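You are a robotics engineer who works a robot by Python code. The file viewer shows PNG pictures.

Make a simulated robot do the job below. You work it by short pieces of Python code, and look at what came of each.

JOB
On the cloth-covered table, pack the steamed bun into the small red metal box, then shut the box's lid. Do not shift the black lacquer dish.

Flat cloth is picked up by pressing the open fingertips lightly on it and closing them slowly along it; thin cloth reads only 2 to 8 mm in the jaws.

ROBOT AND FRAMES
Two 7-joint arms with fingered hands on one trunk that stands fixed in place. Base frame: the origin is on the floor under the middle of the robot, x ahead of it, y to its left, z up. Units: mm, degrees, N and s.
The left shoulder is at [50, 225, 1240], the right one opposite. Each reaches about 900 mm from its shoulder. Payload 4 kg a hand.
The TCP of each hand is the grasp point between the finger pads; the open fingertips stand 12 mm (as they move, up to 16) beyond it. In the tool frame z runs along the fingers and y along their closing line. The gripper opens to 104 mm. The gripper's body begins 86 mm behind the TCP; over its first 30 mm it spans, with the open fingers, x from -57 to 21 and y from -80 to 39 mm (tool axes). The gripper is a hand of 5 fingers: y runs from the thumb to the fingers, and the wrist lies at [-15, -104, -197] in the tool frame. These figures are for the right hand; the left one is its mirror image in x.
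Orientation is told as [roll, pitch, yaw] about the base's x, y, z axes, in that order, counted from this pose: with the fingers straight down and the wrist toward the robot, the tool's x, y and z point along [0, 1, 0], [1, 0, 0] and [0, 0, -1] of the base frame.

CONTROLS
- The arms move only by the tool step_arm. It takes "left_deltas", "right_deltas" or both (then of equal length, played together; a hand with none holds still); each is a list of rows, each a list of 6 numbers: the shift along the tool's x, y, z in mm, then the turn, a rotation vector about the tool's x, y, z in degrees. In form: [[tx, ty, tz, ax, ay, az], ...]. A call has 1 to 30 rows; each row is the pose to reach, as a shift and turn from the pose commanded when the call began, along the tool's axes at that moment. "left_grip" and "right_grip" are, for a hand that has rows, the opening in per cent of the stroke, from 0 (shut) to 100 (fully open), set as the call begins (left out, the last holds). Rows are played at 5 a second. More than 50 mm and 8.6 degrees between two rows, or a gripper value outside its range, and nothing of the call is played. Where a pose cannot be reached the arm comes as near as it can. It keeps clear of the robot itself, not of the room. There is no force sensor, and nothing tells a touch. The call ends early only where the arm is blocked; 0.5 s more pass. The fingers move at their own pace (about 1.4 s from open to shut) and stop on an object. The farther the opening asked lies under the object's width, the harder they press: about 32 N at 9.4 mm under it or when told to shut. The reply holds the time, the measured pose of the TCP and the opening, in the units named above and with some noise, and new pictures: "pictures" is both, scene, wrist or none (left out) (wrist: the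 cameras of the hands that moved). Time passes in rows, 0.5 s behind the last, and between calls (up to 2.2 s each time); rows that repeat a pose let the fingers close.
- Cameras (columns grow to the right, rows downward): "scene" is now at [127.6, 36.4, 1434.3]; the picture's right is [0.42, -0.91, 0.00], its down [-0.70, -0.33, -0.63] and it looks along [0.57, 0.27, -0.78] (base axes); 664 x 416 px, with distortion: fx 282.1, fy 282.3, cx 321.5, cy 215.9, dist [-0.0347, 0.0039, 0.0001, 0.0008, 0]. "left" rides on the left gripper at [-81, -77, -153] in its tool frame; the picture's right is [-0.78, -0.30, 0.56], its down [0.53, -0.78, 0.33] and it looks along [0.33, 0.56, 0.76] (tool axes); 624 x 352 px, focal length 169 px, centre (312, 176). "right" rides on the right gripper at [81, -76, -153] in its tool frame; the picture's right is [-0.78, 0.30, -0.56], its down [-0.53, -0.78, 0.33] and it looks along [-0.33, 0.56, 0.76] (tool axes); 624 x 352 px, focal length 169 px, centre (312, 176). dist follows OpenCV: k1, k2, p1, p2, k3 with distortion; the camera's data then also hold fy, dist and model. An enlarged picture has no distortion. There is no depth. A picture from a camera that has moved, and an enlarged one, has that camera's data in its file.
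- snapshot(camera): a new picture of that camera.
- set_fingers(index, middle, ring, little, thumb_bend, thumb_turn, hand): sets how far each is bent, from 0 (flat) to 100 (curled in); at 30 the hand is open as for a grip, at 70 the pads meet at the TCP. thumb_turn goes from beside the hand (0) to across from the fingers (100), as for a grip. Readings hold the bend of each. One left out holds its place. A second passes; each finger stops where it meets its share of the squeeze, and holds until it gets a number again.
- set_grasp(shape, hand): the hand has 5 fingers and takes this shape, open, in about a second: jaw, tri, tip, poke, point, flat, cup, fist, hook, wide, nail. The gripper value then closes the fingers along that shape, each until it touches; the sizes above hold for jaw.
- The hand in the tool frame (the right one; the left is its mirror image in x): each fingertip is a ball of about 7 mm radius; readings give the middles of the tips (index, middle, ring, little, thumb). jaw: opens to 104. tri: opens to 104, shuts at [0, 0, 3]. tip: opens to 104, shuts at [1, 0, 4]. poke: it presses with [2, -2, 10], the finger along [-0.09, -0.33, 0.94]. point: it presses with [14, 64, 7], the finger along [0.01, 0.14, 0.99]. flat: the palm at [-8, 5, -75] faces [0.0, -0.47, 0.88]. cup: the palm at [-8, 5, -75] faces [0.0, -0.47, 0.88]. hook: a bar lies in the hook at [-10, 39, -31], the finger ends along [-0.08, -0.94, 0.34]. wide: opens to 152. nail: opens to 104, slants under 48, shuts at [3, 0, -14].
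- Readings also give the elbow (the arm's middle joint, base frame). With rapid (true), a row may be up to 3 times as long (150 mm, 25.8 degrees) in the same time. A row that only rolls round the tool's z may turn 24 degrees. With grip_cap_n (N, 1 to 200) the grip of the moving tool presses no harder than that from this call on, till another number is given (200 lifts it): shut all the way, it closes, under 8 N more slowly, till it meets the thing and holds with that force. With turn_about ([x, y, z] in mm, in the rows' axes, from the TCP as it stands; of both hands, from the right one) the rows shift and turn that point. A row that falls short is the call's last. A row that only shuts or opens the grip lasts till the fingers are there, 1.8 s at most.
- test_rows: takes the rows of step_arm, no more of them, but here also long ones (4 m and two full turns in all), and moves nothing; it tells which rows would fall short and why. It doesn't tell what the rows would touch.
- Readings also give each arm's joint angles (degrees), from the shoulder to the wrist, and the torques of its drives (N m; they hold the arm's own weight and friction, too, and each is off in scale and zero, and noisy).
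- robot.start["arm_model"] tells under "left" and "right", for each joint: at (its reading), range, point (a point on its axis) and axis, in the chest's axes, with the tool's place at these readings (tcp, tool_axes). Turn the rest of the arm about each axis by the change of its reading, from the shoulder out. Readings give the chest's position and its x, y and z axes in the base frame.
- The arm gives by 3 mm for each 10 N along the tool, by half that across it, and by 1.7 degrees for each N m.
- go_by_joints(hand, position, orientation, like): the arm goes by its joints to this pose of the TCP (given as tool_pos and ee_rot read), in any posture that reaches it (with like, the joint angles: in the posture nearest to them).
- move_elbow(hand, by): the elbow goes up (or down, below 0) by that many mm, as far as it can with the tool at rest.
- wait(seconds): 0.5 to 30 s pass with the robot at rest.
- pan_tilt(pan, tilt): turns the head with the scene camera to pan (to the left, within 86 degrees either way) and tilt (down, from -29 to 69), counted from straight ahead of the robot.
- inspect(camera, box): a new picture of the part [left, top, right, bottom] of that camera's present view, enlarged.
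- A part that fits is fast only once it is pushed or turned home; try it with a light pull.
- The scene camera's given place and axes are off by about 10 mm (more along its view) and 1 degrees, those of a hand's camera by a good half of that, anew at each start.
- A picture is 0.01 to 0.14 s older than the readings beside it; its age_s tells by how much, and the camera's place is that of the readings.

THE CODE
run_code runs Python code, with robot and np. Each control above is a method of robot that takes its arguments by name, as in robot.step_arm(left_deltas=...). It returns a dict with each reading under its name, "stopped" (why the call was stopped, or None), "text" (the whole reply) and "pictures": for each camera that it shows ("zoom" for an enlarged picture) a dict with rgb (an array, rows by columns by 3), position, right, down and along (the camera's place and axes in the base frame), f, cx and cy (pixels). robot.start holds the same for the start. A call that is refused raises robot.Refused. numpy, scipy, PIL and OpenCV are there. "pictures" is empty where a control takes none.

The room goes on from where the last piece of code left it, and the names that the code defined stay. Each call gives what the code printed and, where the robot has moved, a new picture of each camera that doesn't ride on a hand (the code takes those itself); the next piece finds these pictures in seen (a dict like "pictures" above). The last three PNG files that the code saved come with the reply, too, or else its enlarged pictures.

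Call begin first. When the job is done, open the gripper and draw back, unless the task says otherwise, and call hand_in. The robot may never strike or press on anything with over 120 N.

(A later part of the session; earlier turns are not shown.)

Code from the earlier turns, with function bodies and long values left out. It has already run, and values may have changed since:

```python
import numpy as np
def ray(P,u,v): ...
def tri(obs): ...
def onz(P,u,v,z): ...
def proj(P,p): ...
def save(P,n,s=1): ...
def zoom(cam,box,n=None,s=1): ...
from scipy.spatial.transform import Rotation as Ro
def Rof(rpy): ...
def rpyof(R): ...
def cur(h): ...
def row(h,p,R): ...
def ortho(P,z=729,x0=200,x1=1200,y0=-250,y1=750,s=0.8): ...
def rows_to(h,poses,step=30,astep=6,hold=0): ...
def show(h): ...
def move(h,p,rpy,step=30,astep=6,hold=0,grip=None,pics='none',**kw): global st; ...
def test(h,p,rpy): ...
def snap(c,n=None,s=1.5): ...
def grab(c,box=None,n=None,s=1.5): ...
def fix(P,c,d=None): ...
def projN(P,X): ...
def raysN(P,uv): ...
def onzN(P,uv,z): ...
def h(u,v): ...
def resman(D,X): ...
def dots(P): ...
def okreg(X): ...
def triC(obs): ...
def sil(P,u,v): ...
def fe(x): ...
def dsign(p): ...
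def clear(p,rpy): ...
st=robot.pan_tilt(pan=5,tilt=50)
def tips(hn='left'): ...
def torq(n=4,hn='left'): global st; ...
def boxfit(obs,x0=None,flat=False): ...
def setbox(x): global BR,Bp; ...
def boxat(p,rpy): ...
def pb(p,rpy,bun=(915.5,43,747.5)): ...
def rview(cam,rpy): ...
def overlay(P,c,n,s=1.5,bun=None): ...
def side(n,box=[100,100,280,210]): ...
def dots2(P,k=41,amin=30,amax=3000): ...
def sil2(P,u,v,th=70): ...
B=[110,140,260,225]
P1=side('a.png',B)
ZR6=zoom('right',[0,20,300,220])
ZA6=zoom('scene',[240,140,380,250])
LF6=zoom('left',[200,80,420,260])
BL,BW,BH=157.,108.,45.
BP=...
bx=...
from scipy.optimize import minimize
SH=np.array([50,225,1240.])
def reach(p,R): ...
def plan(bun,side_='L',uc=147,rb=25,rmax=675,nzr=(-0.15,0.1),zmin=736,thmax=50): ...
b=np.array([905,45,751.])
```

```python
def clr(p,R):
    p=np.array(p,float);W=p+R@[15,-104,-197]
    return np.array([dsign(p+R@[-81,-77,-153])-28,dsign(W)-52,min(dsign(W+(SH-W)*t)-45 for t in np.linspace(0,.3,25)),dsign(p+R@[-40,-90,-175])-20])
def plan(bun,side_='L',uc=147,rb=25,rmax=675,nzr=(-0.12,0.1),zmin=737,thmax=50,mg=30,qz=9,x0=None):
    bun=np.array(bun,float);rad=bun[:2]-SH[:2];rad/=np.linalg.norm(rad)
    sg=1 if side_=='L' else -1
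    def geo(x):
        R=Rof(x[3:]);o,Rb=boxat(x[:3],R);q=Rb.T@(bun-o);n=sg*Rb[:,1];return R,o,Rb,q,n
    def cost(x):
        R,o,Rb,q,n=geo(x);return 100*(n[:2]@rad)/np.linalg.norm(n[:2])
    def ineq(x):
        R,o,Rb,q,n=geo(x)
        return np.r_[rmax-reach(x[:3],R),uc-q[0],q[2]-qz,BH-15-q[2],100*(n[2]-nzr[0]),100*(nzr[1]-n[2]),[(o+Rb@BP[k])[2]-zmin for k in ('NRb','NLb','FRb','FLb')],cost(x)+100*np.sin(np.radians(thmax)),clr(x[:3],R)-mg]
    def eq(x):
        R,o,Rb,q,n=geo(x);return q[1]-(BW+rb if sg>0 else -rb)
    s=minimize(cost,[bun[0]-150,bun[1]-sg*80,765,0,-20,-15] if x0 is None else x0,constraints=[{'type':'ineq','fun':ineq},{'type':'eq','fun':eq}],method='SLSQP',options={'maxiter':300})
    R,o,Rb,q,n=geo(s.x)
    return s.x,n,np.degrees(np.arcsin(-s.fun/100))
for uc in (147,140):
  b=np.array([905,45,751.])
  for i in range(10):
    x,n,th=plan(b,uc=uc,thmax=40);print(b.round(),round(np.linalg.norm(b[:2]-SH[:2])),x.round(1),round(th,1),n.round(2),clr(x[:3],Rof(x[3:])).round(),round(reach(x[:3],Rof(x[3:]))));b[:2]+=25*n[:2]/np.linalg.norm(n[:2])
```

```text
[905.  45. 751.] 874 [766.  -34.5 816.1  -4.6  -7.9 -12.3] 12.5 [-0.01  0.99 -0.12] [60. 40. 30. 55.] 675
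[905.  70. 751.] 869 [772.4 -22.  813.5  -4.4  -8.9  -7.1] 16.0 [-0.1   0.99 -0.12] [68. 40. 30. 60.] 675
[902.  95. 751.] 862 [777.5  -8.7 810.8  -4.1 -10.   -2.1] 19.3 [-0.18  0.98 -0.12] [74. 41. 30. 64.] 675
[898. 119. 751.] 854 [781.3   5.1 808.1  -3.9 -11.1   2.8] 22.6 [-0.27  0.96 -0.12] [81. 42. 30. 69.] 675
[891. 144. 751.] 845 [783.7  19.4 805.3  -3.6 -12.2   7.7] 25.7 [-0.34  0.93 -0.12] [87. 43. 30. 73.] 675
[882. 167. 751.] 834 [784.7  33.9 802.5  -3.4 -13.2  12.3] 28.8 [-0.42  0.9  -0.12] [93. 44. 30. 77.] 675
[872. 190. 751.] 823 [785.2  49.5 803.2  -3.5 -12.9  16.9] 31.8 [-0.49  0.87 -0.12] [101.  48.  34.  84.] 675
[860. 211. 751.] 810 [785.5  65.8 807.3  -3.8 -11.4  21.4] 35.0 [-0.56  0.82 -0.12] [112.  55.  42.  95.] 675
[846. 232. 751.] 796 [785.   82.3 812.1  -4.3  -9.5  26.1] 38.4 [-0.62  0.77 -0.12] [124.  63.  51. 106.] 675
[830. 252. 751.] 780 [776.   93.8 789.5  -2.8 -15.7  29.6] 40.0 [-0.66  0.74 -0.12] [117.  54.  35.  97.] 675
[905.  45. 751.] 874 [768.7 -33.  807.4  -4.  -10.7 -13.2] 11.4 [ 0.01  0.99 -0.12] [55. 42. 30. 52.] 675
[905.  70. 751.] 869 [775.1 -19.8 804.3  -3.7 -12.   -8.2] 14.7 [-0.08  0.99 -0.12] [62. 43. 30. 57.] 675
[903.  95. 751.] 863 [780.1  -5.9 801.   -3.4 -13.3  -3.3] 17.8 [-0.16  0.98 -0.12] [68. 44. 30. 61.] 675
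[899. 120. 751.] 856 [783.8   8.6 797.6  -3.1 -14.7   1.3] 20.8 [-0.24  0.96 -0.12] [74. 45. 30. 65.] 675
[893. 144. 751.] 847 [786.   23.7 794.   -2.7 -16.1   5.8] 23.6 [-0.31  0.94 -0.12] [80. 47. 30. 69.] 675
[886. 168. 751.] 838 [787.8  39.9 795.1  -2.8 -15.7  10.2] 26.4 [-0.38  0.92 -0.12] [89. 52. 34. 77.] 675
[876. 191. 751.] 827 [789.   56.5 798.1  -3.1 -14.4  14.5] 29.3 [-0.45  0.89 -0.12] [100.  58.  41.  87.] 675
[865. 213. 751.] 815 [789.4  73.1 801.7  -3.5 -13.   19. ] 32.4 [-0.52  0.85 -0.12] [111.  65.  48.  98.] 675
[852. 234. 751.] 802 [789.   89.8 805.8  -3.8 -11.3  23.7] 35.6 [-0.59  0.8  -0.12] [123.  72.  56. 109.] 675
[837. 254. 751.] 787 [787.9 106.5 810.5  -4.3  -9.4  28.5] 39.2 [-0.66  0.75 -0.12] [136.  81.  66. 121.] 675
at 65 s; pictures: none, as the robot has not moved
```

```python
def realclr():
    p,R=cur('left');W=p+R@[15,-104,-197];E=np.array(st['left_elbow'])
    return dict(cam=round(dsign(p+R@[-81,-77,-153])-28),wrist=round(dsign(W)-52),fore=round(min(dsign(W+(E-W)*t)-45 for t in np.linspace(0,1,40))))
def path(hn,poses,step=10,astep=1.5,hold=1,grip=None,**kw):
    global st
    rows=rows_to(hn,[(p,Rof(r) if np.ndim(r)==1 else r) for p,r in poses],step,astep,hold)
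    assert len(rows)<=30,len(rows)
    a={hn+'_deltas':rows}
    if grip is not None:a[hn+'_grip']=grip
    st=robot.step_arm(**a,**kw);show(hn)
    if hn=='left':print(realclr())
b0=np.array([905,45,751.])
x0_,n0,th=plan(b0,uc=144);print(x0_.round(1),th)
o_=x0_[3:]
for p in ([745,60,857],[767,0,857],[767,-41,857],[767,-41,835],x0_[:3]+[0,-7,0]): pb(np.round(p),o_.round(),b0);print(clr(p,Rof(o_)).round())
path('left',[([700,115,835],[-2,-18,-12]),([745,60,857],o_)],step=12,astep=2)
path('left',[([767,-5,857],o_)],step=10)
ZA7=zoom('scene',[240,120,400,260]);overlay(ZA7,'scene','a.png',bun=b0)
ZR7=zoom('right',[0,20,300,220]);overlay(ZR7,'right','b.png',bun=b0)
```

```text
[767.2 -33.9 812.5  -4.4  -9.  -12.7] 12.014745562677788
[745  60 857] [ -4.  -9. -13.] {'NRb': [742.0, 10.0, 842.0], 'NLb': [742.0, 118.0, 829.0], 'FRb': [893.0, 5.0, 799.0], 'FLb': [893.0, 112.0, 787.0]} eul [-6.8 15.7 -2. ] bun in box [180.3  45.2 -38.5] {'cam': 39, 'wrist': 103, 'hand': 118, 'arm': 98, 'reach': 617}
[ 46. 106. 103.  85.]
[767   0 857] [ -4.  -9. -13.] {'NRb': [764.0, -50.0, 842.0], 'NLb': [764.0, 58.0, 829.0], 'FRb': [915.0, -55.0, 799.0], 'FLb': [915.0, 52.0, 787.0]} eul [-6.8 15.7 -2. ] bun in box [157.1 104.7 -37.9] {'cam': 41, 'wrist': 58, 'hand': 91, 'arm': 59, 'reach': 650}
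[48. 61. 64. 56.]
[767 -41 857] [ -4.  -9. -13.] {'NRb': [764.0, -91.0, 842.0], 'NLb': [764.0, 17.0, 829.0], 'FRb': [915.0, -96.0, 799.0], 'FLb': [915.0, 11.0, 787.0]} eul [-6.8 15.7 -2. ] bun in box [155.7 145.5 -33.5] {'cam': 55, 'wrist': 28, 'hand': 73, 'arm': 25, 'reach': 662}
[62. 31. 30. 49.]
[767 -41 835] [ -4.  -9. -13.] {'NRb': [764.0, -91.0, 820.0], 'NLb': [764.0, 17.0, 807.0], 'FRb': [915.0, -96.0, 777.0], 'FLb': [915.0, 11.0, 765.0]} eul [-6.8 15.7 -2. ] bun in box [149.8 142.9 -12.4] {'cam': 54, 'wrist': 28, 'hand': 77, 'arm': 20, 'reach': 669}
[61. 31. 25. 51.]
[767. -41. 812.] [ -4.  -9. -13.] {'NRb': [764.0, -91.0, 797.0], 'NLb': [764.0, 17.0, 784.0], 'FRb': [915.0, -96.0, 754.0], 'FLb': [915.0, 11.0, 742.0]} eul [-6.8 15.7 -2. ] bun in box [143.6 140.3   9.6] {'cam': 53, 'wrist': 33, 'hand': 82, 'arm': 19, 'reach': 677}
[61. 36. 24. 53.]
left t 68.0 [745.8, 59.8, 857.9] [-4.1, -9.2, -13.0] w 0.0 elbow [328.2, 273.7, 1030.3] j [50.9, 10.0, -45.7, 57.2, 27.2, -48.0, 22.5] stopped None
{'cam': 46, 'wrist': 106, 'fore': 113}
left t 69.9 [767.5, -4.2, 858.5] [-4.7, -9.2, -12.3] w 0.0 elbow [347.8, 204.2, 1055.9] j [56.4, -0.8, -46.1, 42.0, 23.7, -43.7, 24.0] stopped None
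{'cam': 49, 'wrist': 58, 'fore': 64}
at 70 s; pictures: scene, a.png, b.png
```

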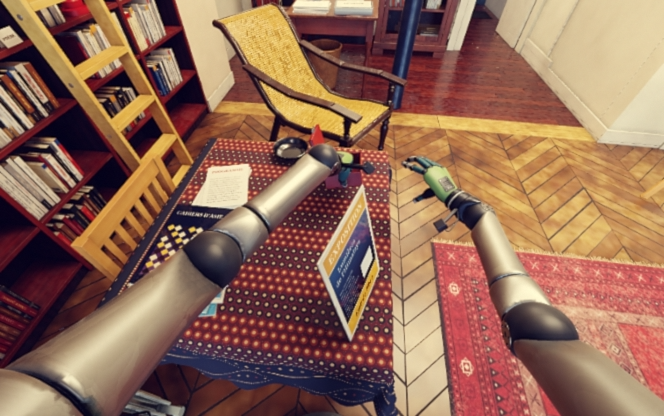

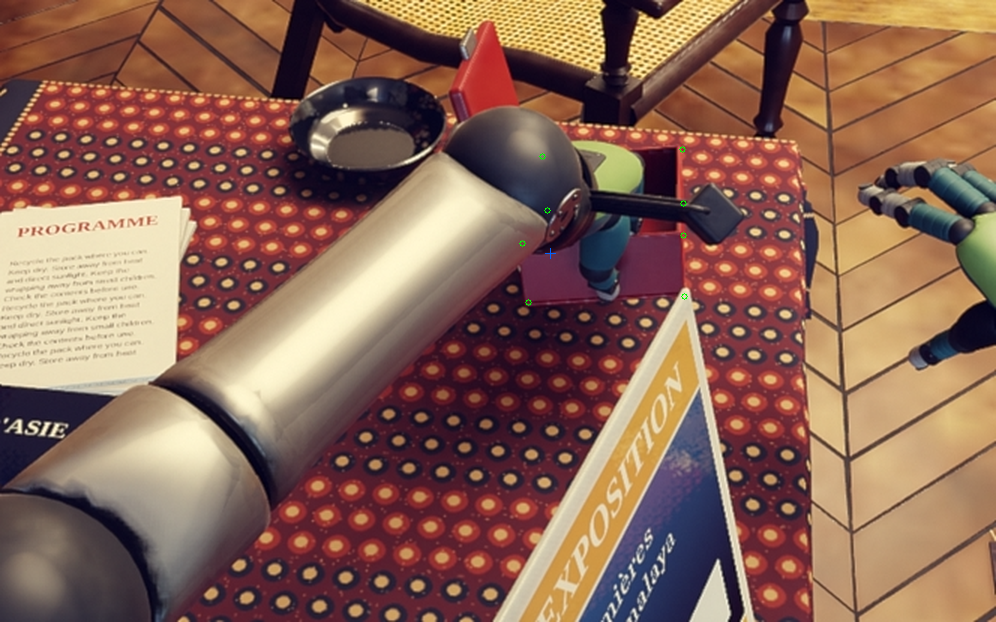

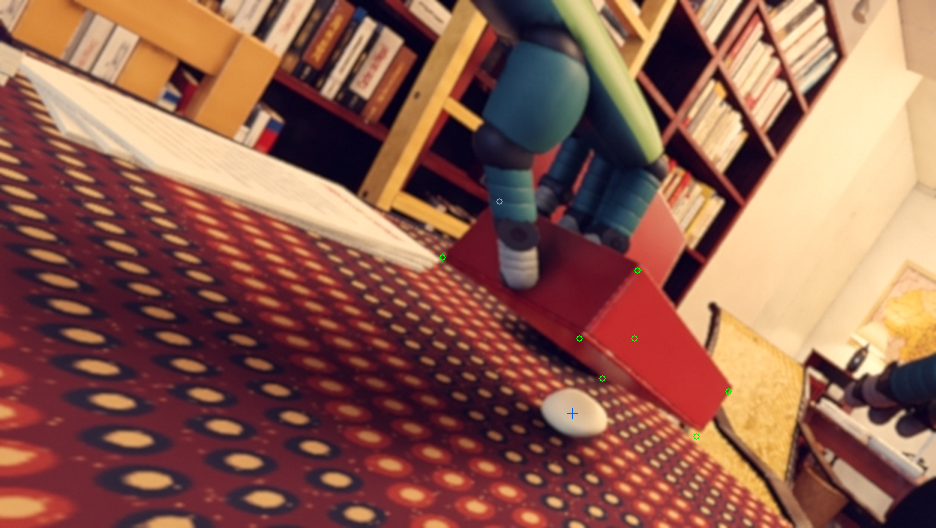

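```python
path('left',[([767,-41,852],o_)],step=6)
ZA7=zoom('scene',[240,120,400,260]);overlay(ZA7,'scene','a.png',bun=b0)
path('left',[([767,-41,812],o_)],step=5,hold=2)
print(st['left_joint torques'])
ZR7=zoom('right',[140,110,320,230]);overlay(ZR7,'right','b.png',bun=b0)
LF7=zoom('left',[200,80,420,260]);overlay(LF7,'left','c.png',bun=b0)
```

```text
left t 71.7 [766.1, -43.2, 851.8] [-4.2, -9.1, -13.0] w 0.0 elbow [354.6, 180.9, 1083.5] j [61.4, -4.4, -58.8, 34.0, 29.8, -39.0, 30.6] stopped None
{'cam': 61, 'wrist': 29, 'fore': 31}
left t 74.5 [767.0, -38.8, 810.6] [-4.5, -8.6, -12.4] w 0.0 elbow [359.9, 153.5, 1092.4] j [64.1, -8.6, -72.9, 19.7, 44.4, -28.6, 29.5] stopped None
{'cam': 61, 'wrist': 38, 'fore': 34}
[35.38, -2.85, 3.78, 5.13, -0.49, 3.17, -0.17]
at 75 s; pictures: scene, a.png, b.png, c.png
```

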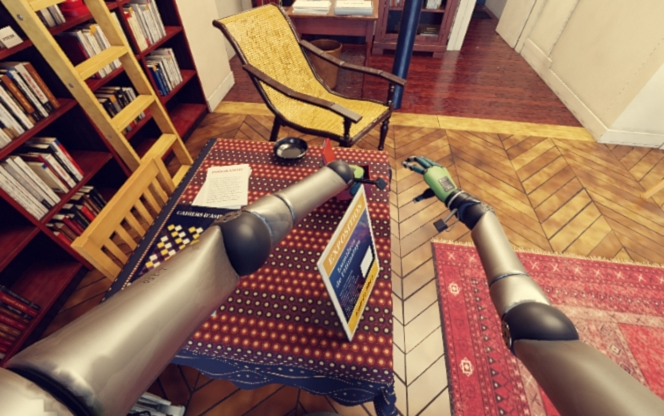

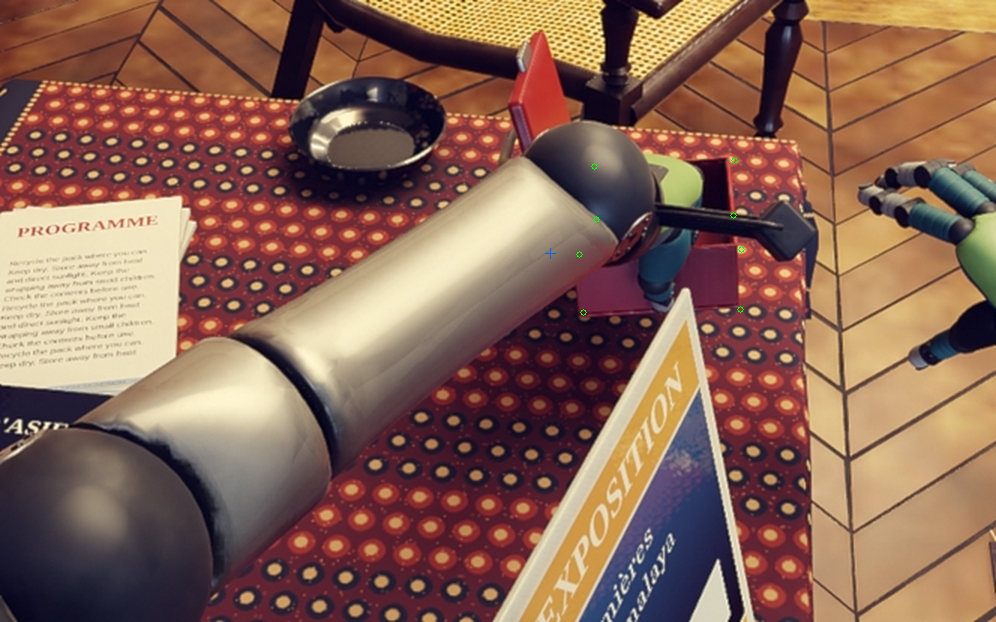

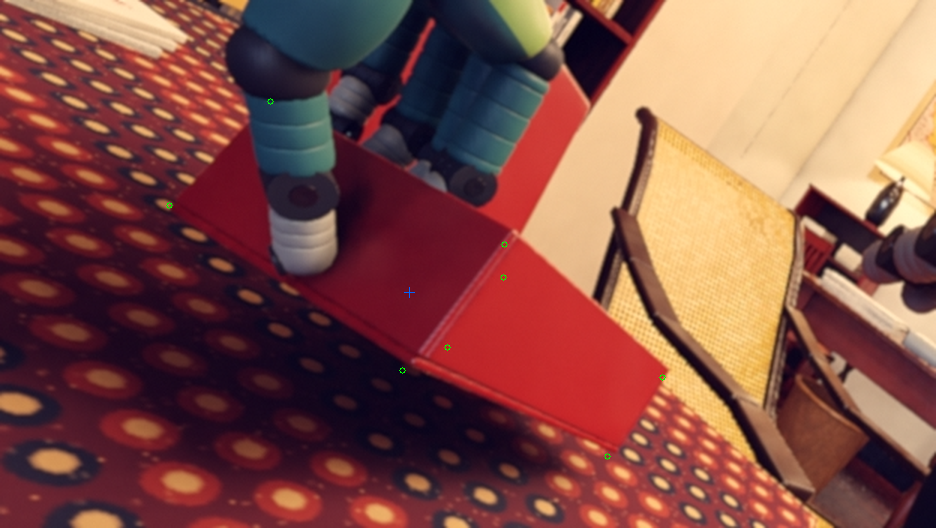

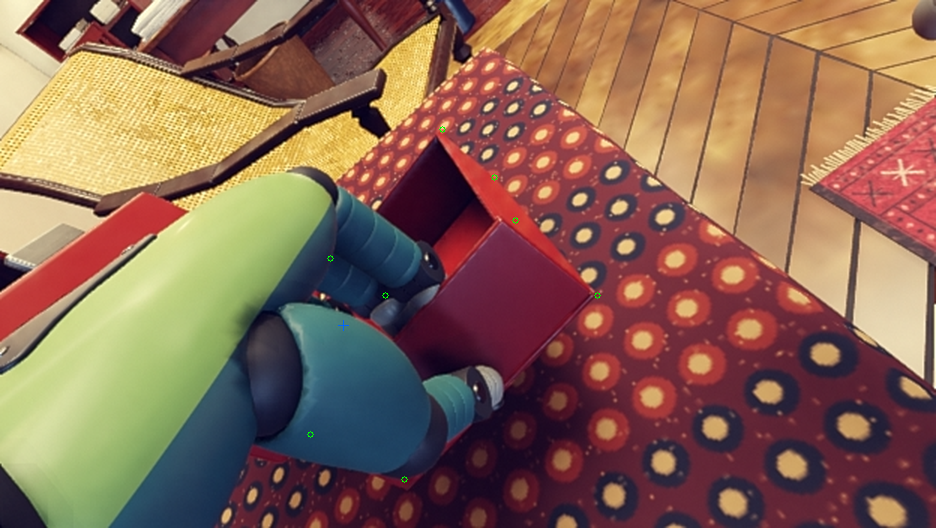

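```python
bx=boxfit([('left',LF7,'FRt',438,133),('left',LF7,'NRt',499,220),('left',LF7,'NRb',594,293),('left',LF7,'NLb',405,489),('right',ZR7,'NRb',415,362),('right',ZR7,'NRt',515,232),('right',ZR7,'FRt',668,371),('right',ZR7,'FRb',616,449),('right',ZR7,'NLb',170,205)],x0=[764,-90,797,0,0,0])
setbox(bx)
def sweep_plan(b,n,ds=12.5,**kw):
    b=np.array(b,float);out=[]
    for i in range(n+1):
        x,nn,th=plan(b,**kw);out.append((x[:3],x[3:]));print(b.round(),round(np.linalg.norm(b[:2]-SH[:2])),x.round(1),round(th,1),clr(x[:3],Rof(x[3:])).round(),round(reach(x[:3],Rof(x[3:]))))
        if i<n:b[:2]+=ds*nn[:2]/np.linalg.norm(nn[:2])
    return out,b
W_,b1=sweep_plan(b0,4,uc=143)
path('left',W_,step=3.2,astep=1,hold=1)
pe,oe=W_[-1]
path('left',[(pe+[1,-7,0],oe),(pe+[0,-8,45],oe)],step=5,hold=1)
ZR8=zoom('right',[100,90,280,210]);overlay(ZR8,'right','b.png',bun=b1)
LF8=zoom('left',[200,80,420,260]);overlay(LF8,'left','c.png',bun=b1)
ZA8=zoom('scene',[240,120,400,260]);overlay(ZA8,'scene','a.png',bun=b1)
```

```text
box [765.2 -88.4 799.6  -9.5  16.5  -1.5] rms 1.93
{'NRb': [765.0, -88.0, 800.0], 'NLb': [763.0, 18.0, 782.0], 'FRb': [916.0, -92.0, 755.0], 'FLb': [913.0, 14.0, 738.0]}
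box in tool [-47.7   7.1  16. ] [-2.9 23.9 13.6]
[905.  45. 751.] 874 [766.  -31.4 810.1  -2.1  -8.9 -15.1] 10.7 [54. 41. 30. 52.] 675
[905.  57. 751.] 872 [769.2 -25.1 808.7  -1.9  -9.4 -12.6] 12.4 [58. 41. 30. 54.] 675
[905.  70. 751.] 869 [772.2 -18.7 807.3  -1.8 -10.  -10. ] 14.1 [61. 41. 30. 57.] 675
[904.  82. 751.] 866 [774.8 -12.1 805.8  -1.7 -10.6  -7.5] 15.7 [65. 42. 30. 59.] 675
[903.  95. 751.] 863 [777.2  -5.3 804.3  -1.5 -11.2  -5. ] 17.4 [68. 42. 30. 61.] 675
left t 78.3 [778.7, -6.7, 806.0] [-1.5, -11.3, -4.9] w 0.0 elbow [364.7, 169.4, 1094.6] j [64.3, -6.1, -81.2, 23.0, 32.3, -30.5, 51.3] stopped None
{'cam': 70, 'wrist': 42, 'fore': 42}
left t 81.9 [773.9, -13.2, 848.9] [-1.5, -11.3, -4.9] w 0.0 elbow [369.8, 199.2, 1102.2] j [66.5, -0.9, -80.2, 36.2, 30.4, -39.4, 54.4] stopped None
{'cam': 66, 'wrist': 25, 'fore': 31}
at 82 s; pictures: scene, b.png, c.png, a.png
```

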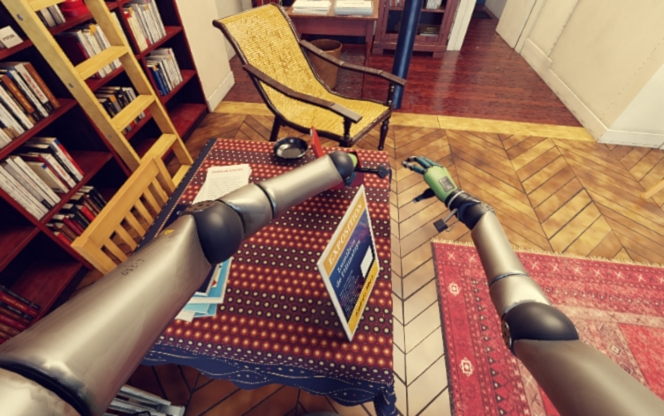

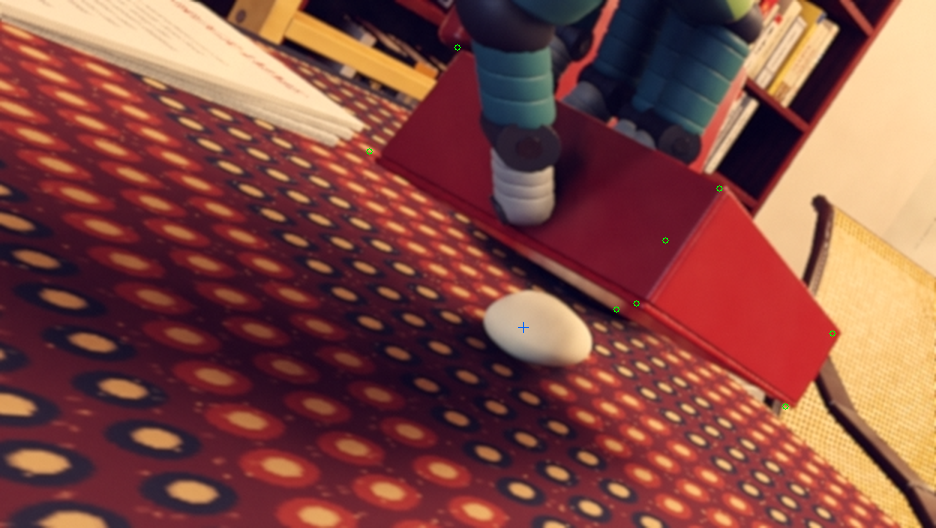

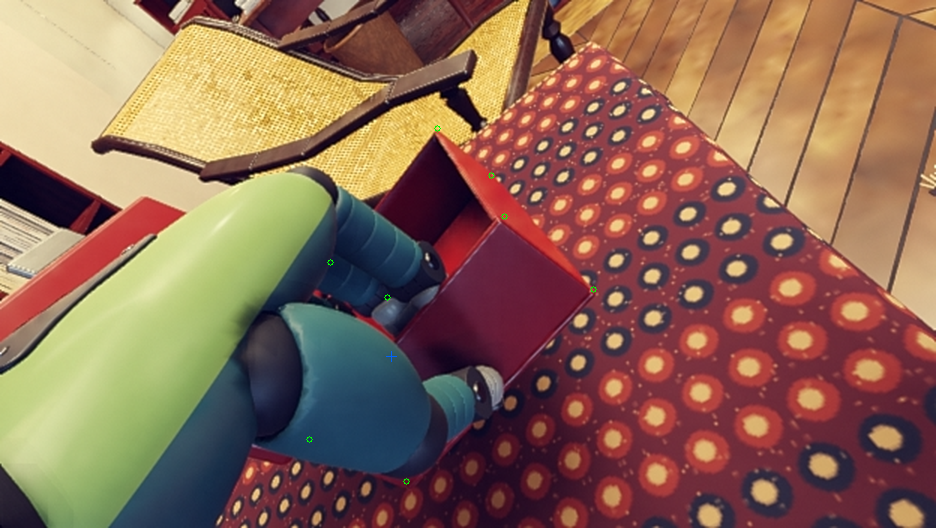

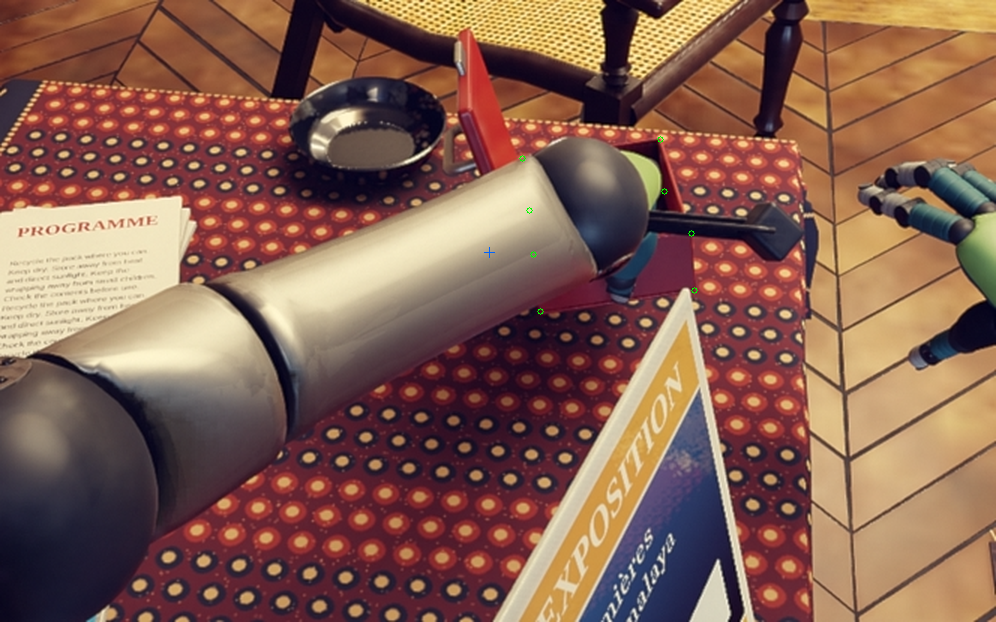

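```python
b1m=onz(fix(ZR8,'right'),*h(538,328),751);print(b1m, onz(fix(ZR6,'right'),*h(574.5,413),751))
W_,b2=sweep_plan(b1m,6,uc=143)
```

```text
[914.1  98.2 751. ] [908.6  46.5 751. ]
[914.  98. 751.] 873 [781.7   0.2 789.9  -0.1 -16.9  -6.6] 15.1 [59. 48. 30. 58.] 675
[913. 111. 751.] 870 [783.3   7.6 787.4   0.1 -17.9  -4.5] 16.3 [62. 49. 30. 60.] 675
[911. 123. 751.] 867 [784.9  15.5 786.6   0.2 -18.2  -2.6] 17.5 [65. 51. 31. 63.] 675
[908. 135. 751.] 863 [786.5  23.6 787.5   0.1 -17.8  -0.6] 18.7 [70. 54. 34. 67.] 675
[906. 147. 751.] 859 [787.9  31.8 788.6   0.  -17.4   1.4] 19.9 [75. 57. 37. 72.] 675
[902. 160. 751.] 855 [789.1  39.9 789.6  -0.1 -17.    3.4] 21.2 [80. 60. 39. 76.] 675
[899. 172. 751.] 851 [790.   48.1 790.8  -0.2 -16.5   5.5] 22.5 [85. 63. 42. 81.] 675
at 82 s; pictures: none, as the robot has not moved
```

```python
def stroke(b,n,**kw):
    W_,be=sweep_plan(b,n,**kw)
    p0,o0=W_[0];nn=boxat(p0,o0)[1][:,1].copy();nn[2]=0
    pc,Rc=cur('left')
    path('left',[(np.r_[(p0-8*nn)[:2],max(pc[2]-10,p0[2]+25)],o0),(p0-8*nn,o0)],step=5,hold=0)
    path('left',W_,step=3.3,astep=1,hold=1)
    pe,oe=W_[-1];nn=boxat(pe,oe)[1][:,1].copy();nn[2]=0
    path('left',[(pe-7*nn+[0,0,3],oe),(pe-8*nn+[0,0,45],oe)],step=5,hold=1)
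    return be
def look(b):
    global ZR8,LF8,ZA8
    ZR8=zoom('right',[80,80,260,200]);overlay(ZR8,'right','b.png',bun=b)
    LF8=zoom('left',[200,80,420,260]);overlay(LF8,'left','c.png',bun=b)
    ZA8=zoom('scene',[220,120,380,260]);overlay(ZA8,'scene','a.png',bun=b)
b2=stroke([910.7,96.5,751],6,uc=144);print(b2)
look(b2)
```

```text
[911.  96. 751.] 870 [780.1  -2.5 796.7  -0.7 -14.3  -5.9] 16.1 [63. 45. 30. 59.] 675
[909. 109. 751.] 867 [781.9   4.6 794.8  -0.6 -15.   -3.7] 17.5 [66. 46. 30. 61.] 675
[907. 121. 751.] 863 [783.4  11.9 792.8  -0.4 -15.8  -1.5] 18.8 [69. 47. 30. 63.] 675
[904. 133. 751.] 859 [784.5  19.3 790.7  -0.2 -16.6   0.7] 20.1 [72. 48. 30. 65.] 675
[901. 146. 751.] 855 [785.6  27.1 790.1  -0.1 -16.8   2.7] 21.4 [75. 49. 31. 68.] 675
[898. 158. 751.] 851 [786.7  35.2 791.3  -0.2 -16.4   4.8] 22.7 [80. 52. 34. 73.] 675
[894. 169. 751.] 846 [787.6  43.3 792.6  -0.3 -15.9   6.9] 24.1 [85. 55. 37. 77.] 675
left t 84.7 [781.0, -10.7, 796.6] [-0.5, -14.5, -6.1] w 0.0 elbow [358.3, 157.3, 1087.5] j [62.8, -8.2, -80.5, 19.2, 25.2, -26.2, 55.0] stopped None
{'cam': 65, 'wrist': 39, 'fore': 39}
left t 89.3 [790.0, 43.9, 791.2] [-0.5, -15.5, 6.9] w 0.0 elbow [358.8, 171.1, 1080.3] j [62.1, -6.0, -79.3, 20.3, 13.6, -33.8, 71.6] stopped None
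{'cam': 89, 'wrist': 58, 'fore': 58}
left t 91.8 [788.8, 34.6, 838.3] [-0.4, -16.0, 6.7] w 0.0 elbow [370.9, 203.0, 1096.9] j [65.7, 0.3, -84.0, 35.5, 18.0, -43.2, 73.7] stopped None
{'cam': 82, 'wrist': 37, 'fore': 43}
[893.95246797 169.45345354 751.        ]
at 92 s; pictures: scene, b.png, c.png, a.png
```

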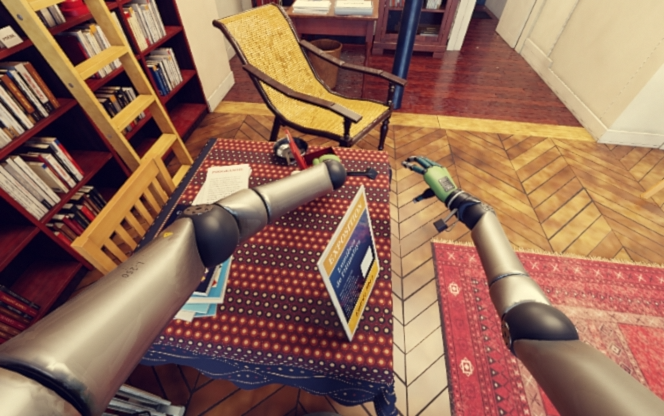

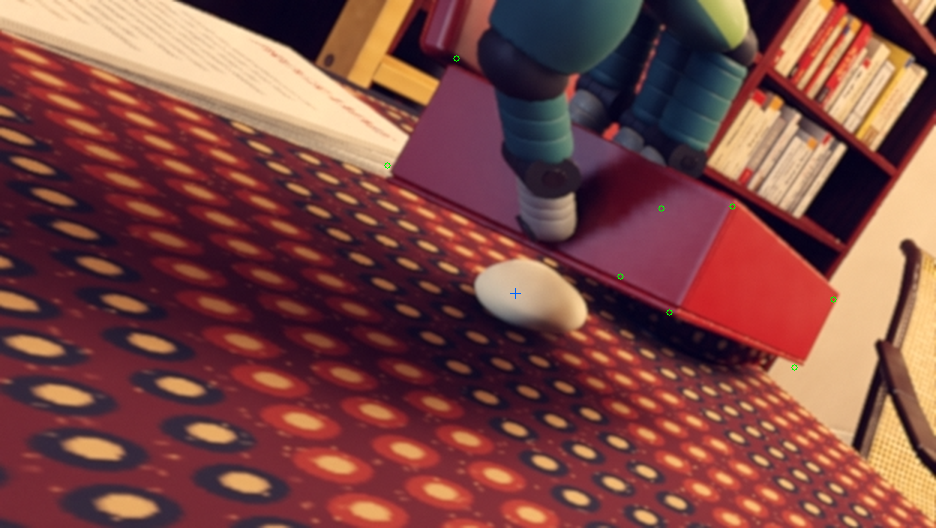

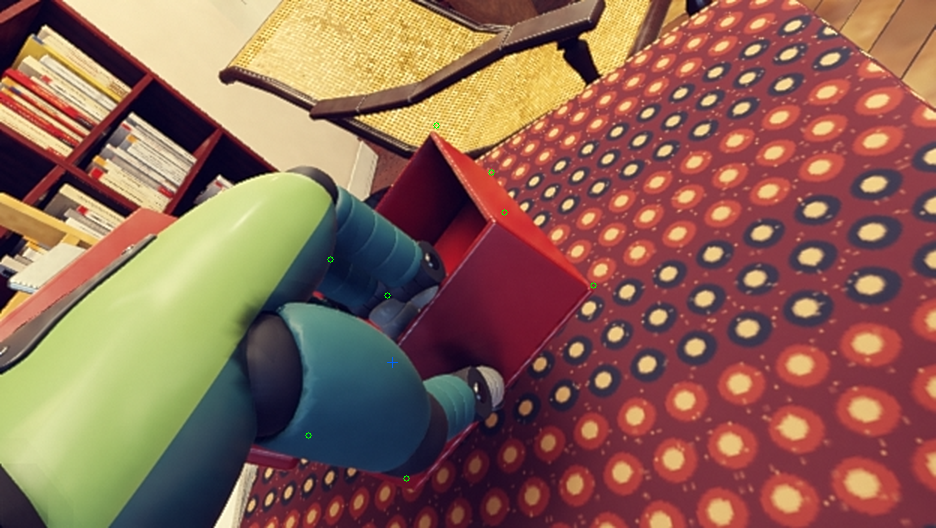

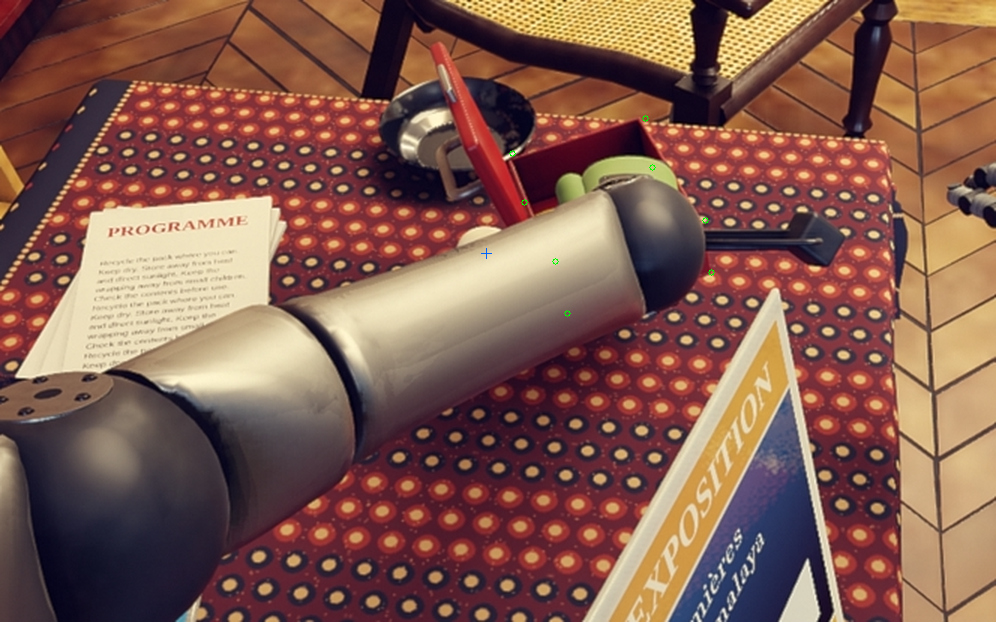

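```python
b2m=onz(fix(ZR8,'right'),*h(531,296),751);print(b2m,triC([('right',ZR8,*h(531,296)),('scene',ZA8,*h(483,251))]))
o,Rb=boxat(*cur('left'))
bx=boxfit([('left',LF8,'FRt',434,132),('left',LF8,'NRt',493,218),('left',LF8,'NRb',591,289),('left',LF8,'NLb',411,491),('right',ZR8,'NRb',681,312),('right',ZR8,'NRt',735,200),('right',ZR8,'FRt',838,299),('right',ZR8,'FRb',804,365),('right',ZR8,'NLb',392,175),('right',ZR8,'NLt',448,64),('scene',ZA8,'FRt',642,120),('scene',ZA8,'FLt',510,156)],x0=np.r_[o,0,0,20])
setbox(bx)
b2m=triC([('right',ZR8,*h(531,296)),('scene',ZA8,*h(483,251))])[0];b2m[2]=751
W_,b3=sweep_plan(b2m,7,uc=142,zmin=738)
```

```text
[905.3 173.4 751. ] (array([902.7, 173.1, 749.6]), [2.7, 2.7])
box [805.7 -11.7 827.2  -9.9   8.6  18.7] rms 2.62
{'NRb': [806.0, -12.0, 827.0], 'NLb': [769.0, 88.0, 809.0], 'FRb': [953.0, 38.0, 804.0], 'FLb': [916.0, 138.0, 786.0]}
box in tool [-47.8   7.9  14.1] [-5.9 24.1 13.2]
[903. 173. 751.] 854 [790.   53.2 788.9   2.9 -16.9   2.6] 20.2 [83. 65. 43. 81.] 675
[899. 185. 751.] 850 [790.8  61.5 790.    2.8 -16.5   4.5] 21.4 [89. 68. 46. 86.] 675
[895. 197. 751.] 846 [791.4  69.8 791.1   2.7 -16.    6.5] 22.7 [94. 72. 49. 91.] 675
[891. 209. 751.] 841 [791.8  78.1 792.4   2.6 -15.5   8.6] 23.9 [100.  75.  52.  96.] 675
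[886. 220. 751.] 836 [792.   86.3 793.7   2.4 -15.   10.6] 25.3 [105.  78.  55. 101.] 675
[881. 231. 751.] 831 [792.   94.6 795.1   2.3 -14.5  12.7] 26.6 [111.  81.  59. 106.] 675
[875. 243. 751.] 825 [791.7 102.8 796.6   2.1 -13.9  14.9] 28.0 [117.  85.  62. 111.] 675
[869. 253. 751.] 819 [791.3 111.  798.2   2.  -13.2  17. ] 29.4 [123.  88.  66. 116.] 675
at 92 s; pictures: none, as the robot has not moved
```

```python
def stroke(b,n,**kw):
    W_,be=sweep_plan(b,n,**kw)
    p0,o0=W_[0];nn=boxat(p0,o0)[1][:,1].copy();nn[2]=0
    pc,Rc=cur('left')
    path('left',[(np.r_[(p0-8*nn)[:2],max(pc[2]-10,p0[2]+25)],o0),(p0-8*nn,o0)],step=6,hold=0)
    path('left',W_[:5],step=3.3,astep=1,hold=0)
    path('left',W_[5:],step=3.3,astep=1,hold=1)
    pe,oe=W_[-1];nn=boxat(pe,oe)[1][:,1].copy();nn[2]=0
    path('left',[(pe-7*nn+[0,0,3],oe),(pe-8*nn+[0,0,45],oe)],step=7,hold=1)
    return be
b3=stroke(b2m,8,uc=143,zmin=738);print(b3)
look(b3);print(st['left_fingertips'],st['left_bend'])
```

```text
[903. 173. 751.] 854 [789.6  52.4 789.4   2.9 -16.7   2.8] 20.5 [83. 64. 42. 81.] 675
[899. 185. 751.] 850 [790.4  60.7 790.5   2.8 -16.3   4.8] 21.7 [89. 67. 45. 86.] 675
[895. 197. 751.] 845 [791.   69.  791.6   2.7 -15.9   6.8] 22.9 [94. 70. 48. 90.] 675
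[890. 209. 751.] 841 [791.4  77.3 792.9   2.5 -15.4   8.8] 24.2 [100.  73.  51.  95.] 675
[886. 220. 751.] 836 [791.6  85.5 794.2   2.4 -14.9  10.9] 25.5 [105.  77.  55. 100.] 675
[880. 231. 751.] 830 [791.5  93.7 795.6   2.2 -14.3  13. ] 26.9 [111.  80.  58. 105.] 675
[875. 242. 751.] 825 [791.3 101.9 797.2   2.1 -13.7  15.1] 28.3 [117.  84.  61. 110.] 675
[868. 253. 751.] 819 [790.9 110.1 798.8   1.9 -13.1  17.3] 29.7 [123.  87.  65. 115.] 675
[862. 264. 751.] 813 [790.3 118.3 800.6   1.7 -12.4  19.5] 31.2 [129.  91.  69. 121.] 675
left t 94.3 [792.6, 45.8, 788.0] [3.0, -17.0, 3.0] w 0.0 elbow [356.6, 157.5, 1084.2] j [62.7, -7.9, -84.7, 15.9, 15.3, -30.3, 70.8] stopped None
{'cam': 85, 'wrist': 59, 'fore': 52}
left t 97.8 [791.0, 85.2, 795.4] [2.3, -14.6, 10.6] w 0.0 elbow [363.1, 192.9, 1083.6] j [63.1, -2.2, -82.2, 24.2, 16.3, -39.3, 72.7] stopped None
{'cam': 104, 'wrist': 77, 'fore': 79}
left t 100.7 [791.8, 117.8, 802.0] [2.0, -12.4, 19.7] w 0.0 elbow [363.9, 193.2, 1090.1] j [64.0, -2.0, -79.4, 22.2, 17.5, -44.9, 74.4] stopped None
{'cam': 130, 'wrist': 90, 'fore': 88}
left t 102.7 [791.5, 112.1, 844.2] [1.5, -12.5, 19.5] w 0.0 elbow [374.8, 222.9, 1106.5] j [67.2, 3.0, -82.0, 33.9, 21.4, -52.3, 74.9] stopped None
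{'cam': 120, 'wrist': 78, 'fore': 84}
[861.80693444 263.97121316 751.        ]
[[-5.7, 5.0, 3.3], [9.9, 2.0, 3.6], [27.3, 1.5, 1.1], [42.5, 3.8, -11.9], [-0.4, -9.0, 1.6]] [71.0, 71.0, 71.0, 72.0, 68.0, 100.0]
at 103 s; pictures: scene, b.png, c.png, a.png
```

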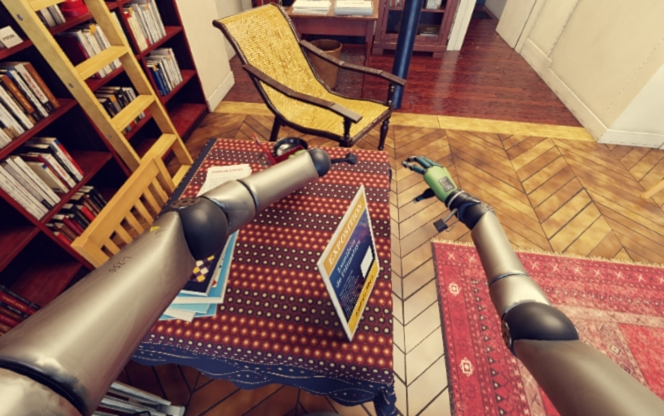

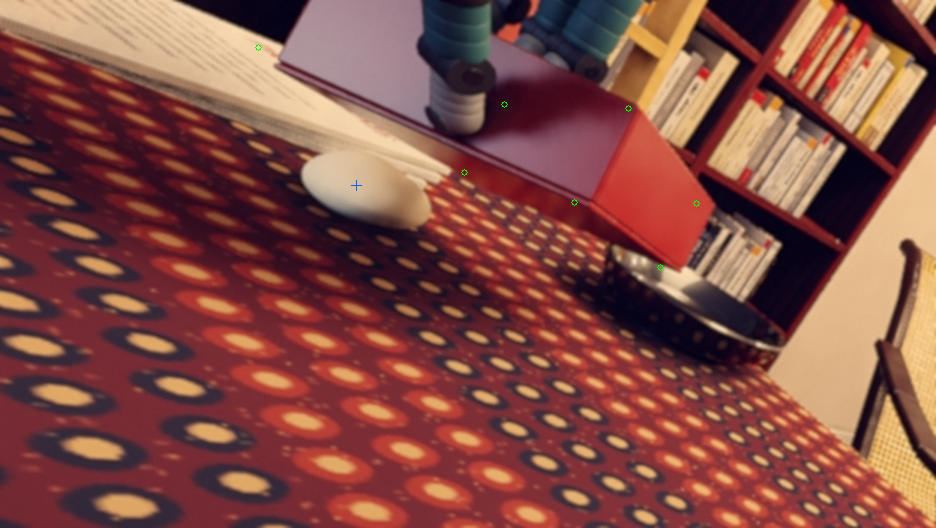

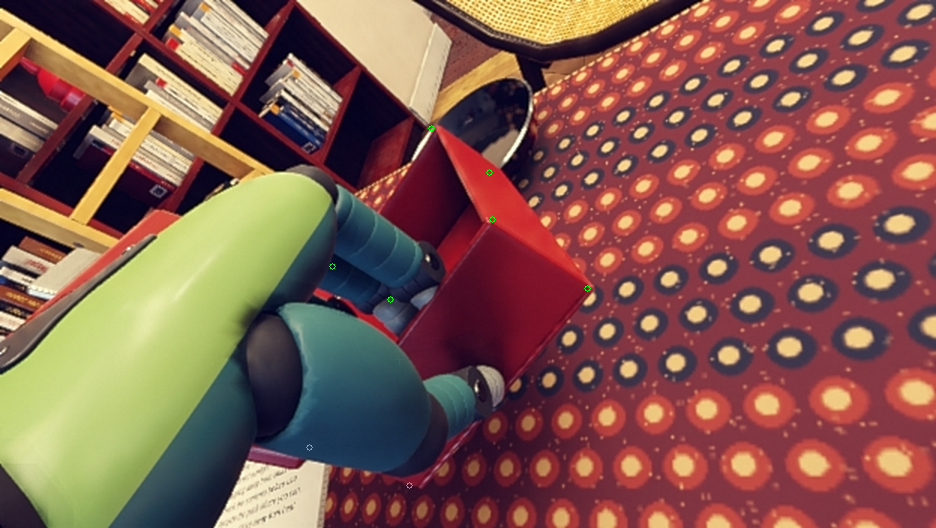

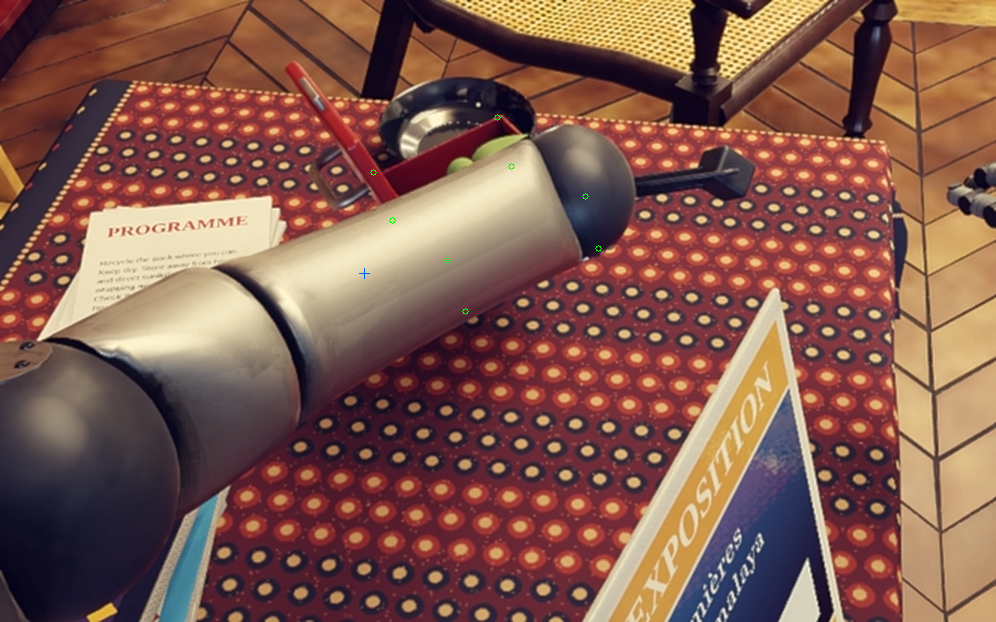

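```python
print(onz(fix(ZR8,'right'),*h(366,190),751))
o,Rb=boxat(*cur('left'))
bx=boxfit([('left',LF8,'FRt',437,129),('left',LF8,'NRt',488,220),('left',LF8,'NRb',589,287),('left',LF8,'NLb',415,493),('right',ZR8,'NRb',593,203),('right',ZR8,'NRt',637,109),('right',ZR8,'FRt',717,207),('right',ZR8,'FRb',684,269),('right',ZR8,'NLb',277,67),('scene',ZA8,'FRt',503,118)],x0=np.r_[o,0,0,30])
setbox(bx)
def handfor(o,eul):
    Rb=Ro.from_euler('xyz',eul,degrees=True).as_matrix();R=Rb@BR.T;p=np.array(o,float)-R@Bp
    return p,R
pA,RA=handfor([660,95,800],[-3,3,5]);pB,RB=handfor([600,100,770],[0,0,0]);pC,RC=handfor([600,100,742],[0,0,0])
for p,R in((pA,RA),(pB,RB),(pC,RC)):print(p.round(),rpyof(R).round(1),clr(p,R).round())
path('left',[(pA,RA),(pB,RB),(pC,RC)],step=14,astep=2.5,hold=1)
ZR9=zoom('right',[0,0,300,200]);overlay(ZR9,'right','b.png',bun=b3)
LF9=zoom('left',[200,80,420,260]);overlay(LF9,'left','c.png',bun=b3)
ZA9=zoom('scene',[220,130,380,270]);overlay(ZA9,'scene','a.png',bun=b3)
```

```text
[865.6 262.4 751. ]
box [818.1  67.3 834.1 -10.7  11.6  30.3] rms 3.48
{'NRb': [818.0, 67.0, 834.0], 'NLb': [761.0, 157.0, 814.0], 'FRb': [951.0, 145.0, 803.0], 'FLb': [894.0, 235.0, 783.0]}
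box in tool [-51.4   7.7  10.7] [-9.8 24.1 11. ]
[654. 145. 817.] [ 11.2 -19.2  -9.5] [63. 98. 82. 94.]
[598. 149. 789.] [ 15.1 -21.3 -15.9] [61. 97. 92. 93.]
[598. 149. 761.] [ 15.1 -21.3 -15.9] [ 69. 104.  98. 101.]
left t 107.0 [600.8, 149.5, 759.8] [15.3, -21.1, -16.0] w 0.0 elbow [277.1, 412.6, 1056.6] j [51.4, 35.8, -94.3, 89.7, -13.8, -53.6, 84.1] stopped None
{'cam': 70, 'wrist': 106, 'fore': 113}
at 107 s; pictures: scene, b.png, c.png, a.png
```

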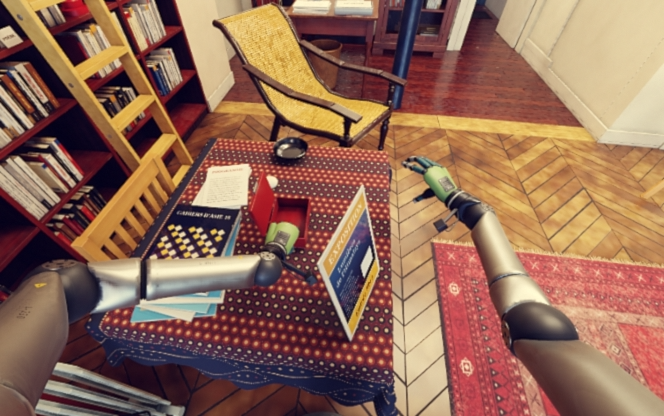

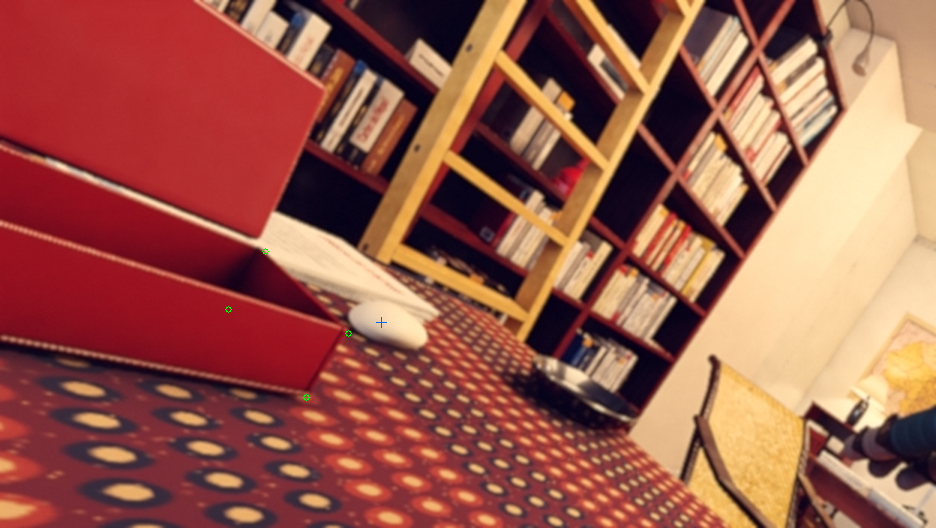

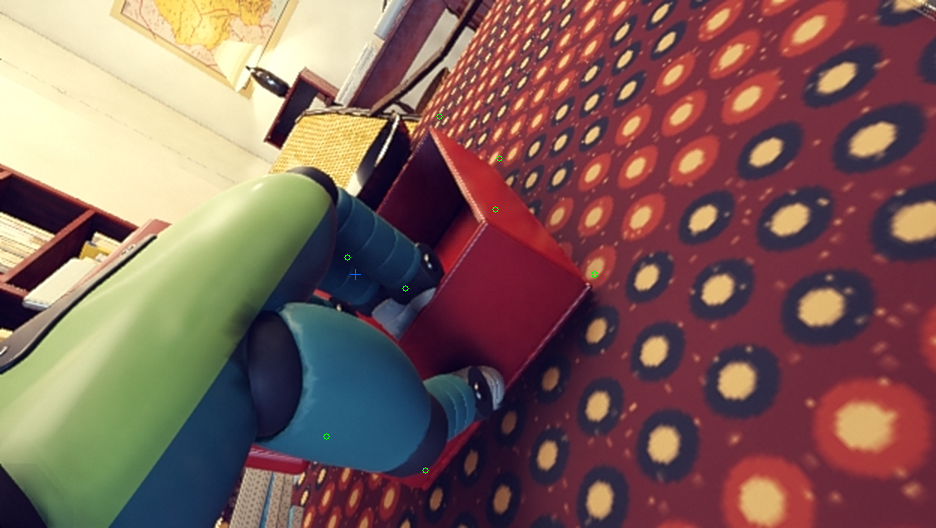

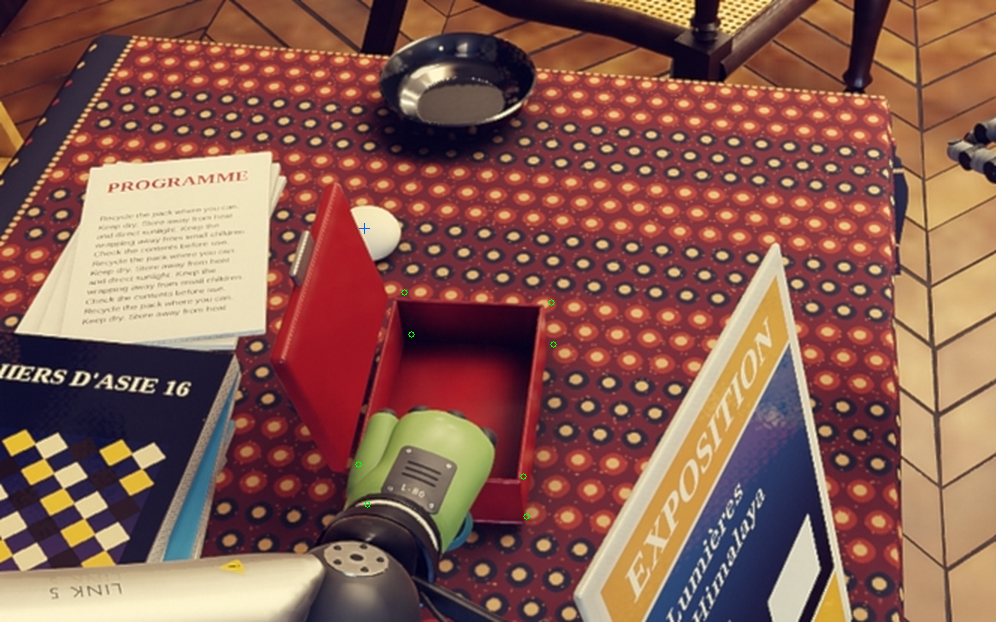

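```python
bx=boxfit([('left',LF9,'FRt',433,130),('left',LF9,'NRt',485,221),('left',LF9,'NRb',590,287),('left',LF9,'NLb',420,490),('scene',ZA9,'FRt',545,306),('scene',ZA9,'FLt',398,300),('scene',ZA9,'NRt',521,482),('scene',ZA9,'NRb',523,521),('right',ZR9,'FRt',347,325),('right',ZR9,'FRb',310,394)],x0=[600,100,742,0,0,0])
setbox(bx)
pD,RD=handfor([bx[0],bx[1],730.5],[0,0,bx[5]]);print(pD,rpyof(RD))
path('left',[(pD,RD)],step=2.5,astep=0.7,hold=1);print(st['left_joint torques'])
move('left',pD,RD,hold=4,grip=22);print(st['left_joint torques'],tips())
ZA9=zoom('scene',[220,130,380,270]);overlay(ZA9,'scene','a.png',bun=b3)
LF9=zoom('left',[200,80,420,260]);overlay(LF9,'left','c.png',bun=b3)
```

```text
box [603.4 104.6 739.5  -0.3  -0.3   0.9] rms 2.03
{'NRb': [603.0, 105.0, 740.0], 'NLb': [602.0, 213.0, 739.0], 'FRb': [760.0, 107.0, 740.0], 'FLb': [759.0, 215.0, 740.0]}
box in tool [-47.3   6.6  12.2] [-9.8 23.9 12. ]
[600.89611096 149.40771465 750.96882278] [ 15.48676678 -20.76706135 -16.06611287]
left t 108.0 [600.0, 149.9, 755.3] [15.4, -21.1, -16.0] w 0.0 elbow [279.1, 409.3, 1055.0] j [51.0, 35.4, -94.2, 88.8, -14.4, -53.4, 84.4] stopped None
{'cam': 72, 'wrist': 107, 'fore': 114}
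[19.0, 1.61, 7.88, 3.31, -0.95, -0.38, -0.09]
left t 109.5 [605.4, 148.3, 755.5] [15.2, -21.1, -15.9] w 25.6 elbow [286.9, 407.1, 1055.6] j [52.0, 34.8, -95.4, 87.9, -13.9, -53.0, 85.3] stopped None
[11.2, 3.04, 2.5, 2.19, 0.62, -0.19, -0.19] [[622.4 138.6 756.6]
 [625.3 154.8 760.3]
 [627.2 170.1 767.8]
 [625.2 182.2 784.4]
 [590.9 153.8 748.5]]
at 109 s; pictures: scene, a.png, c.png
```

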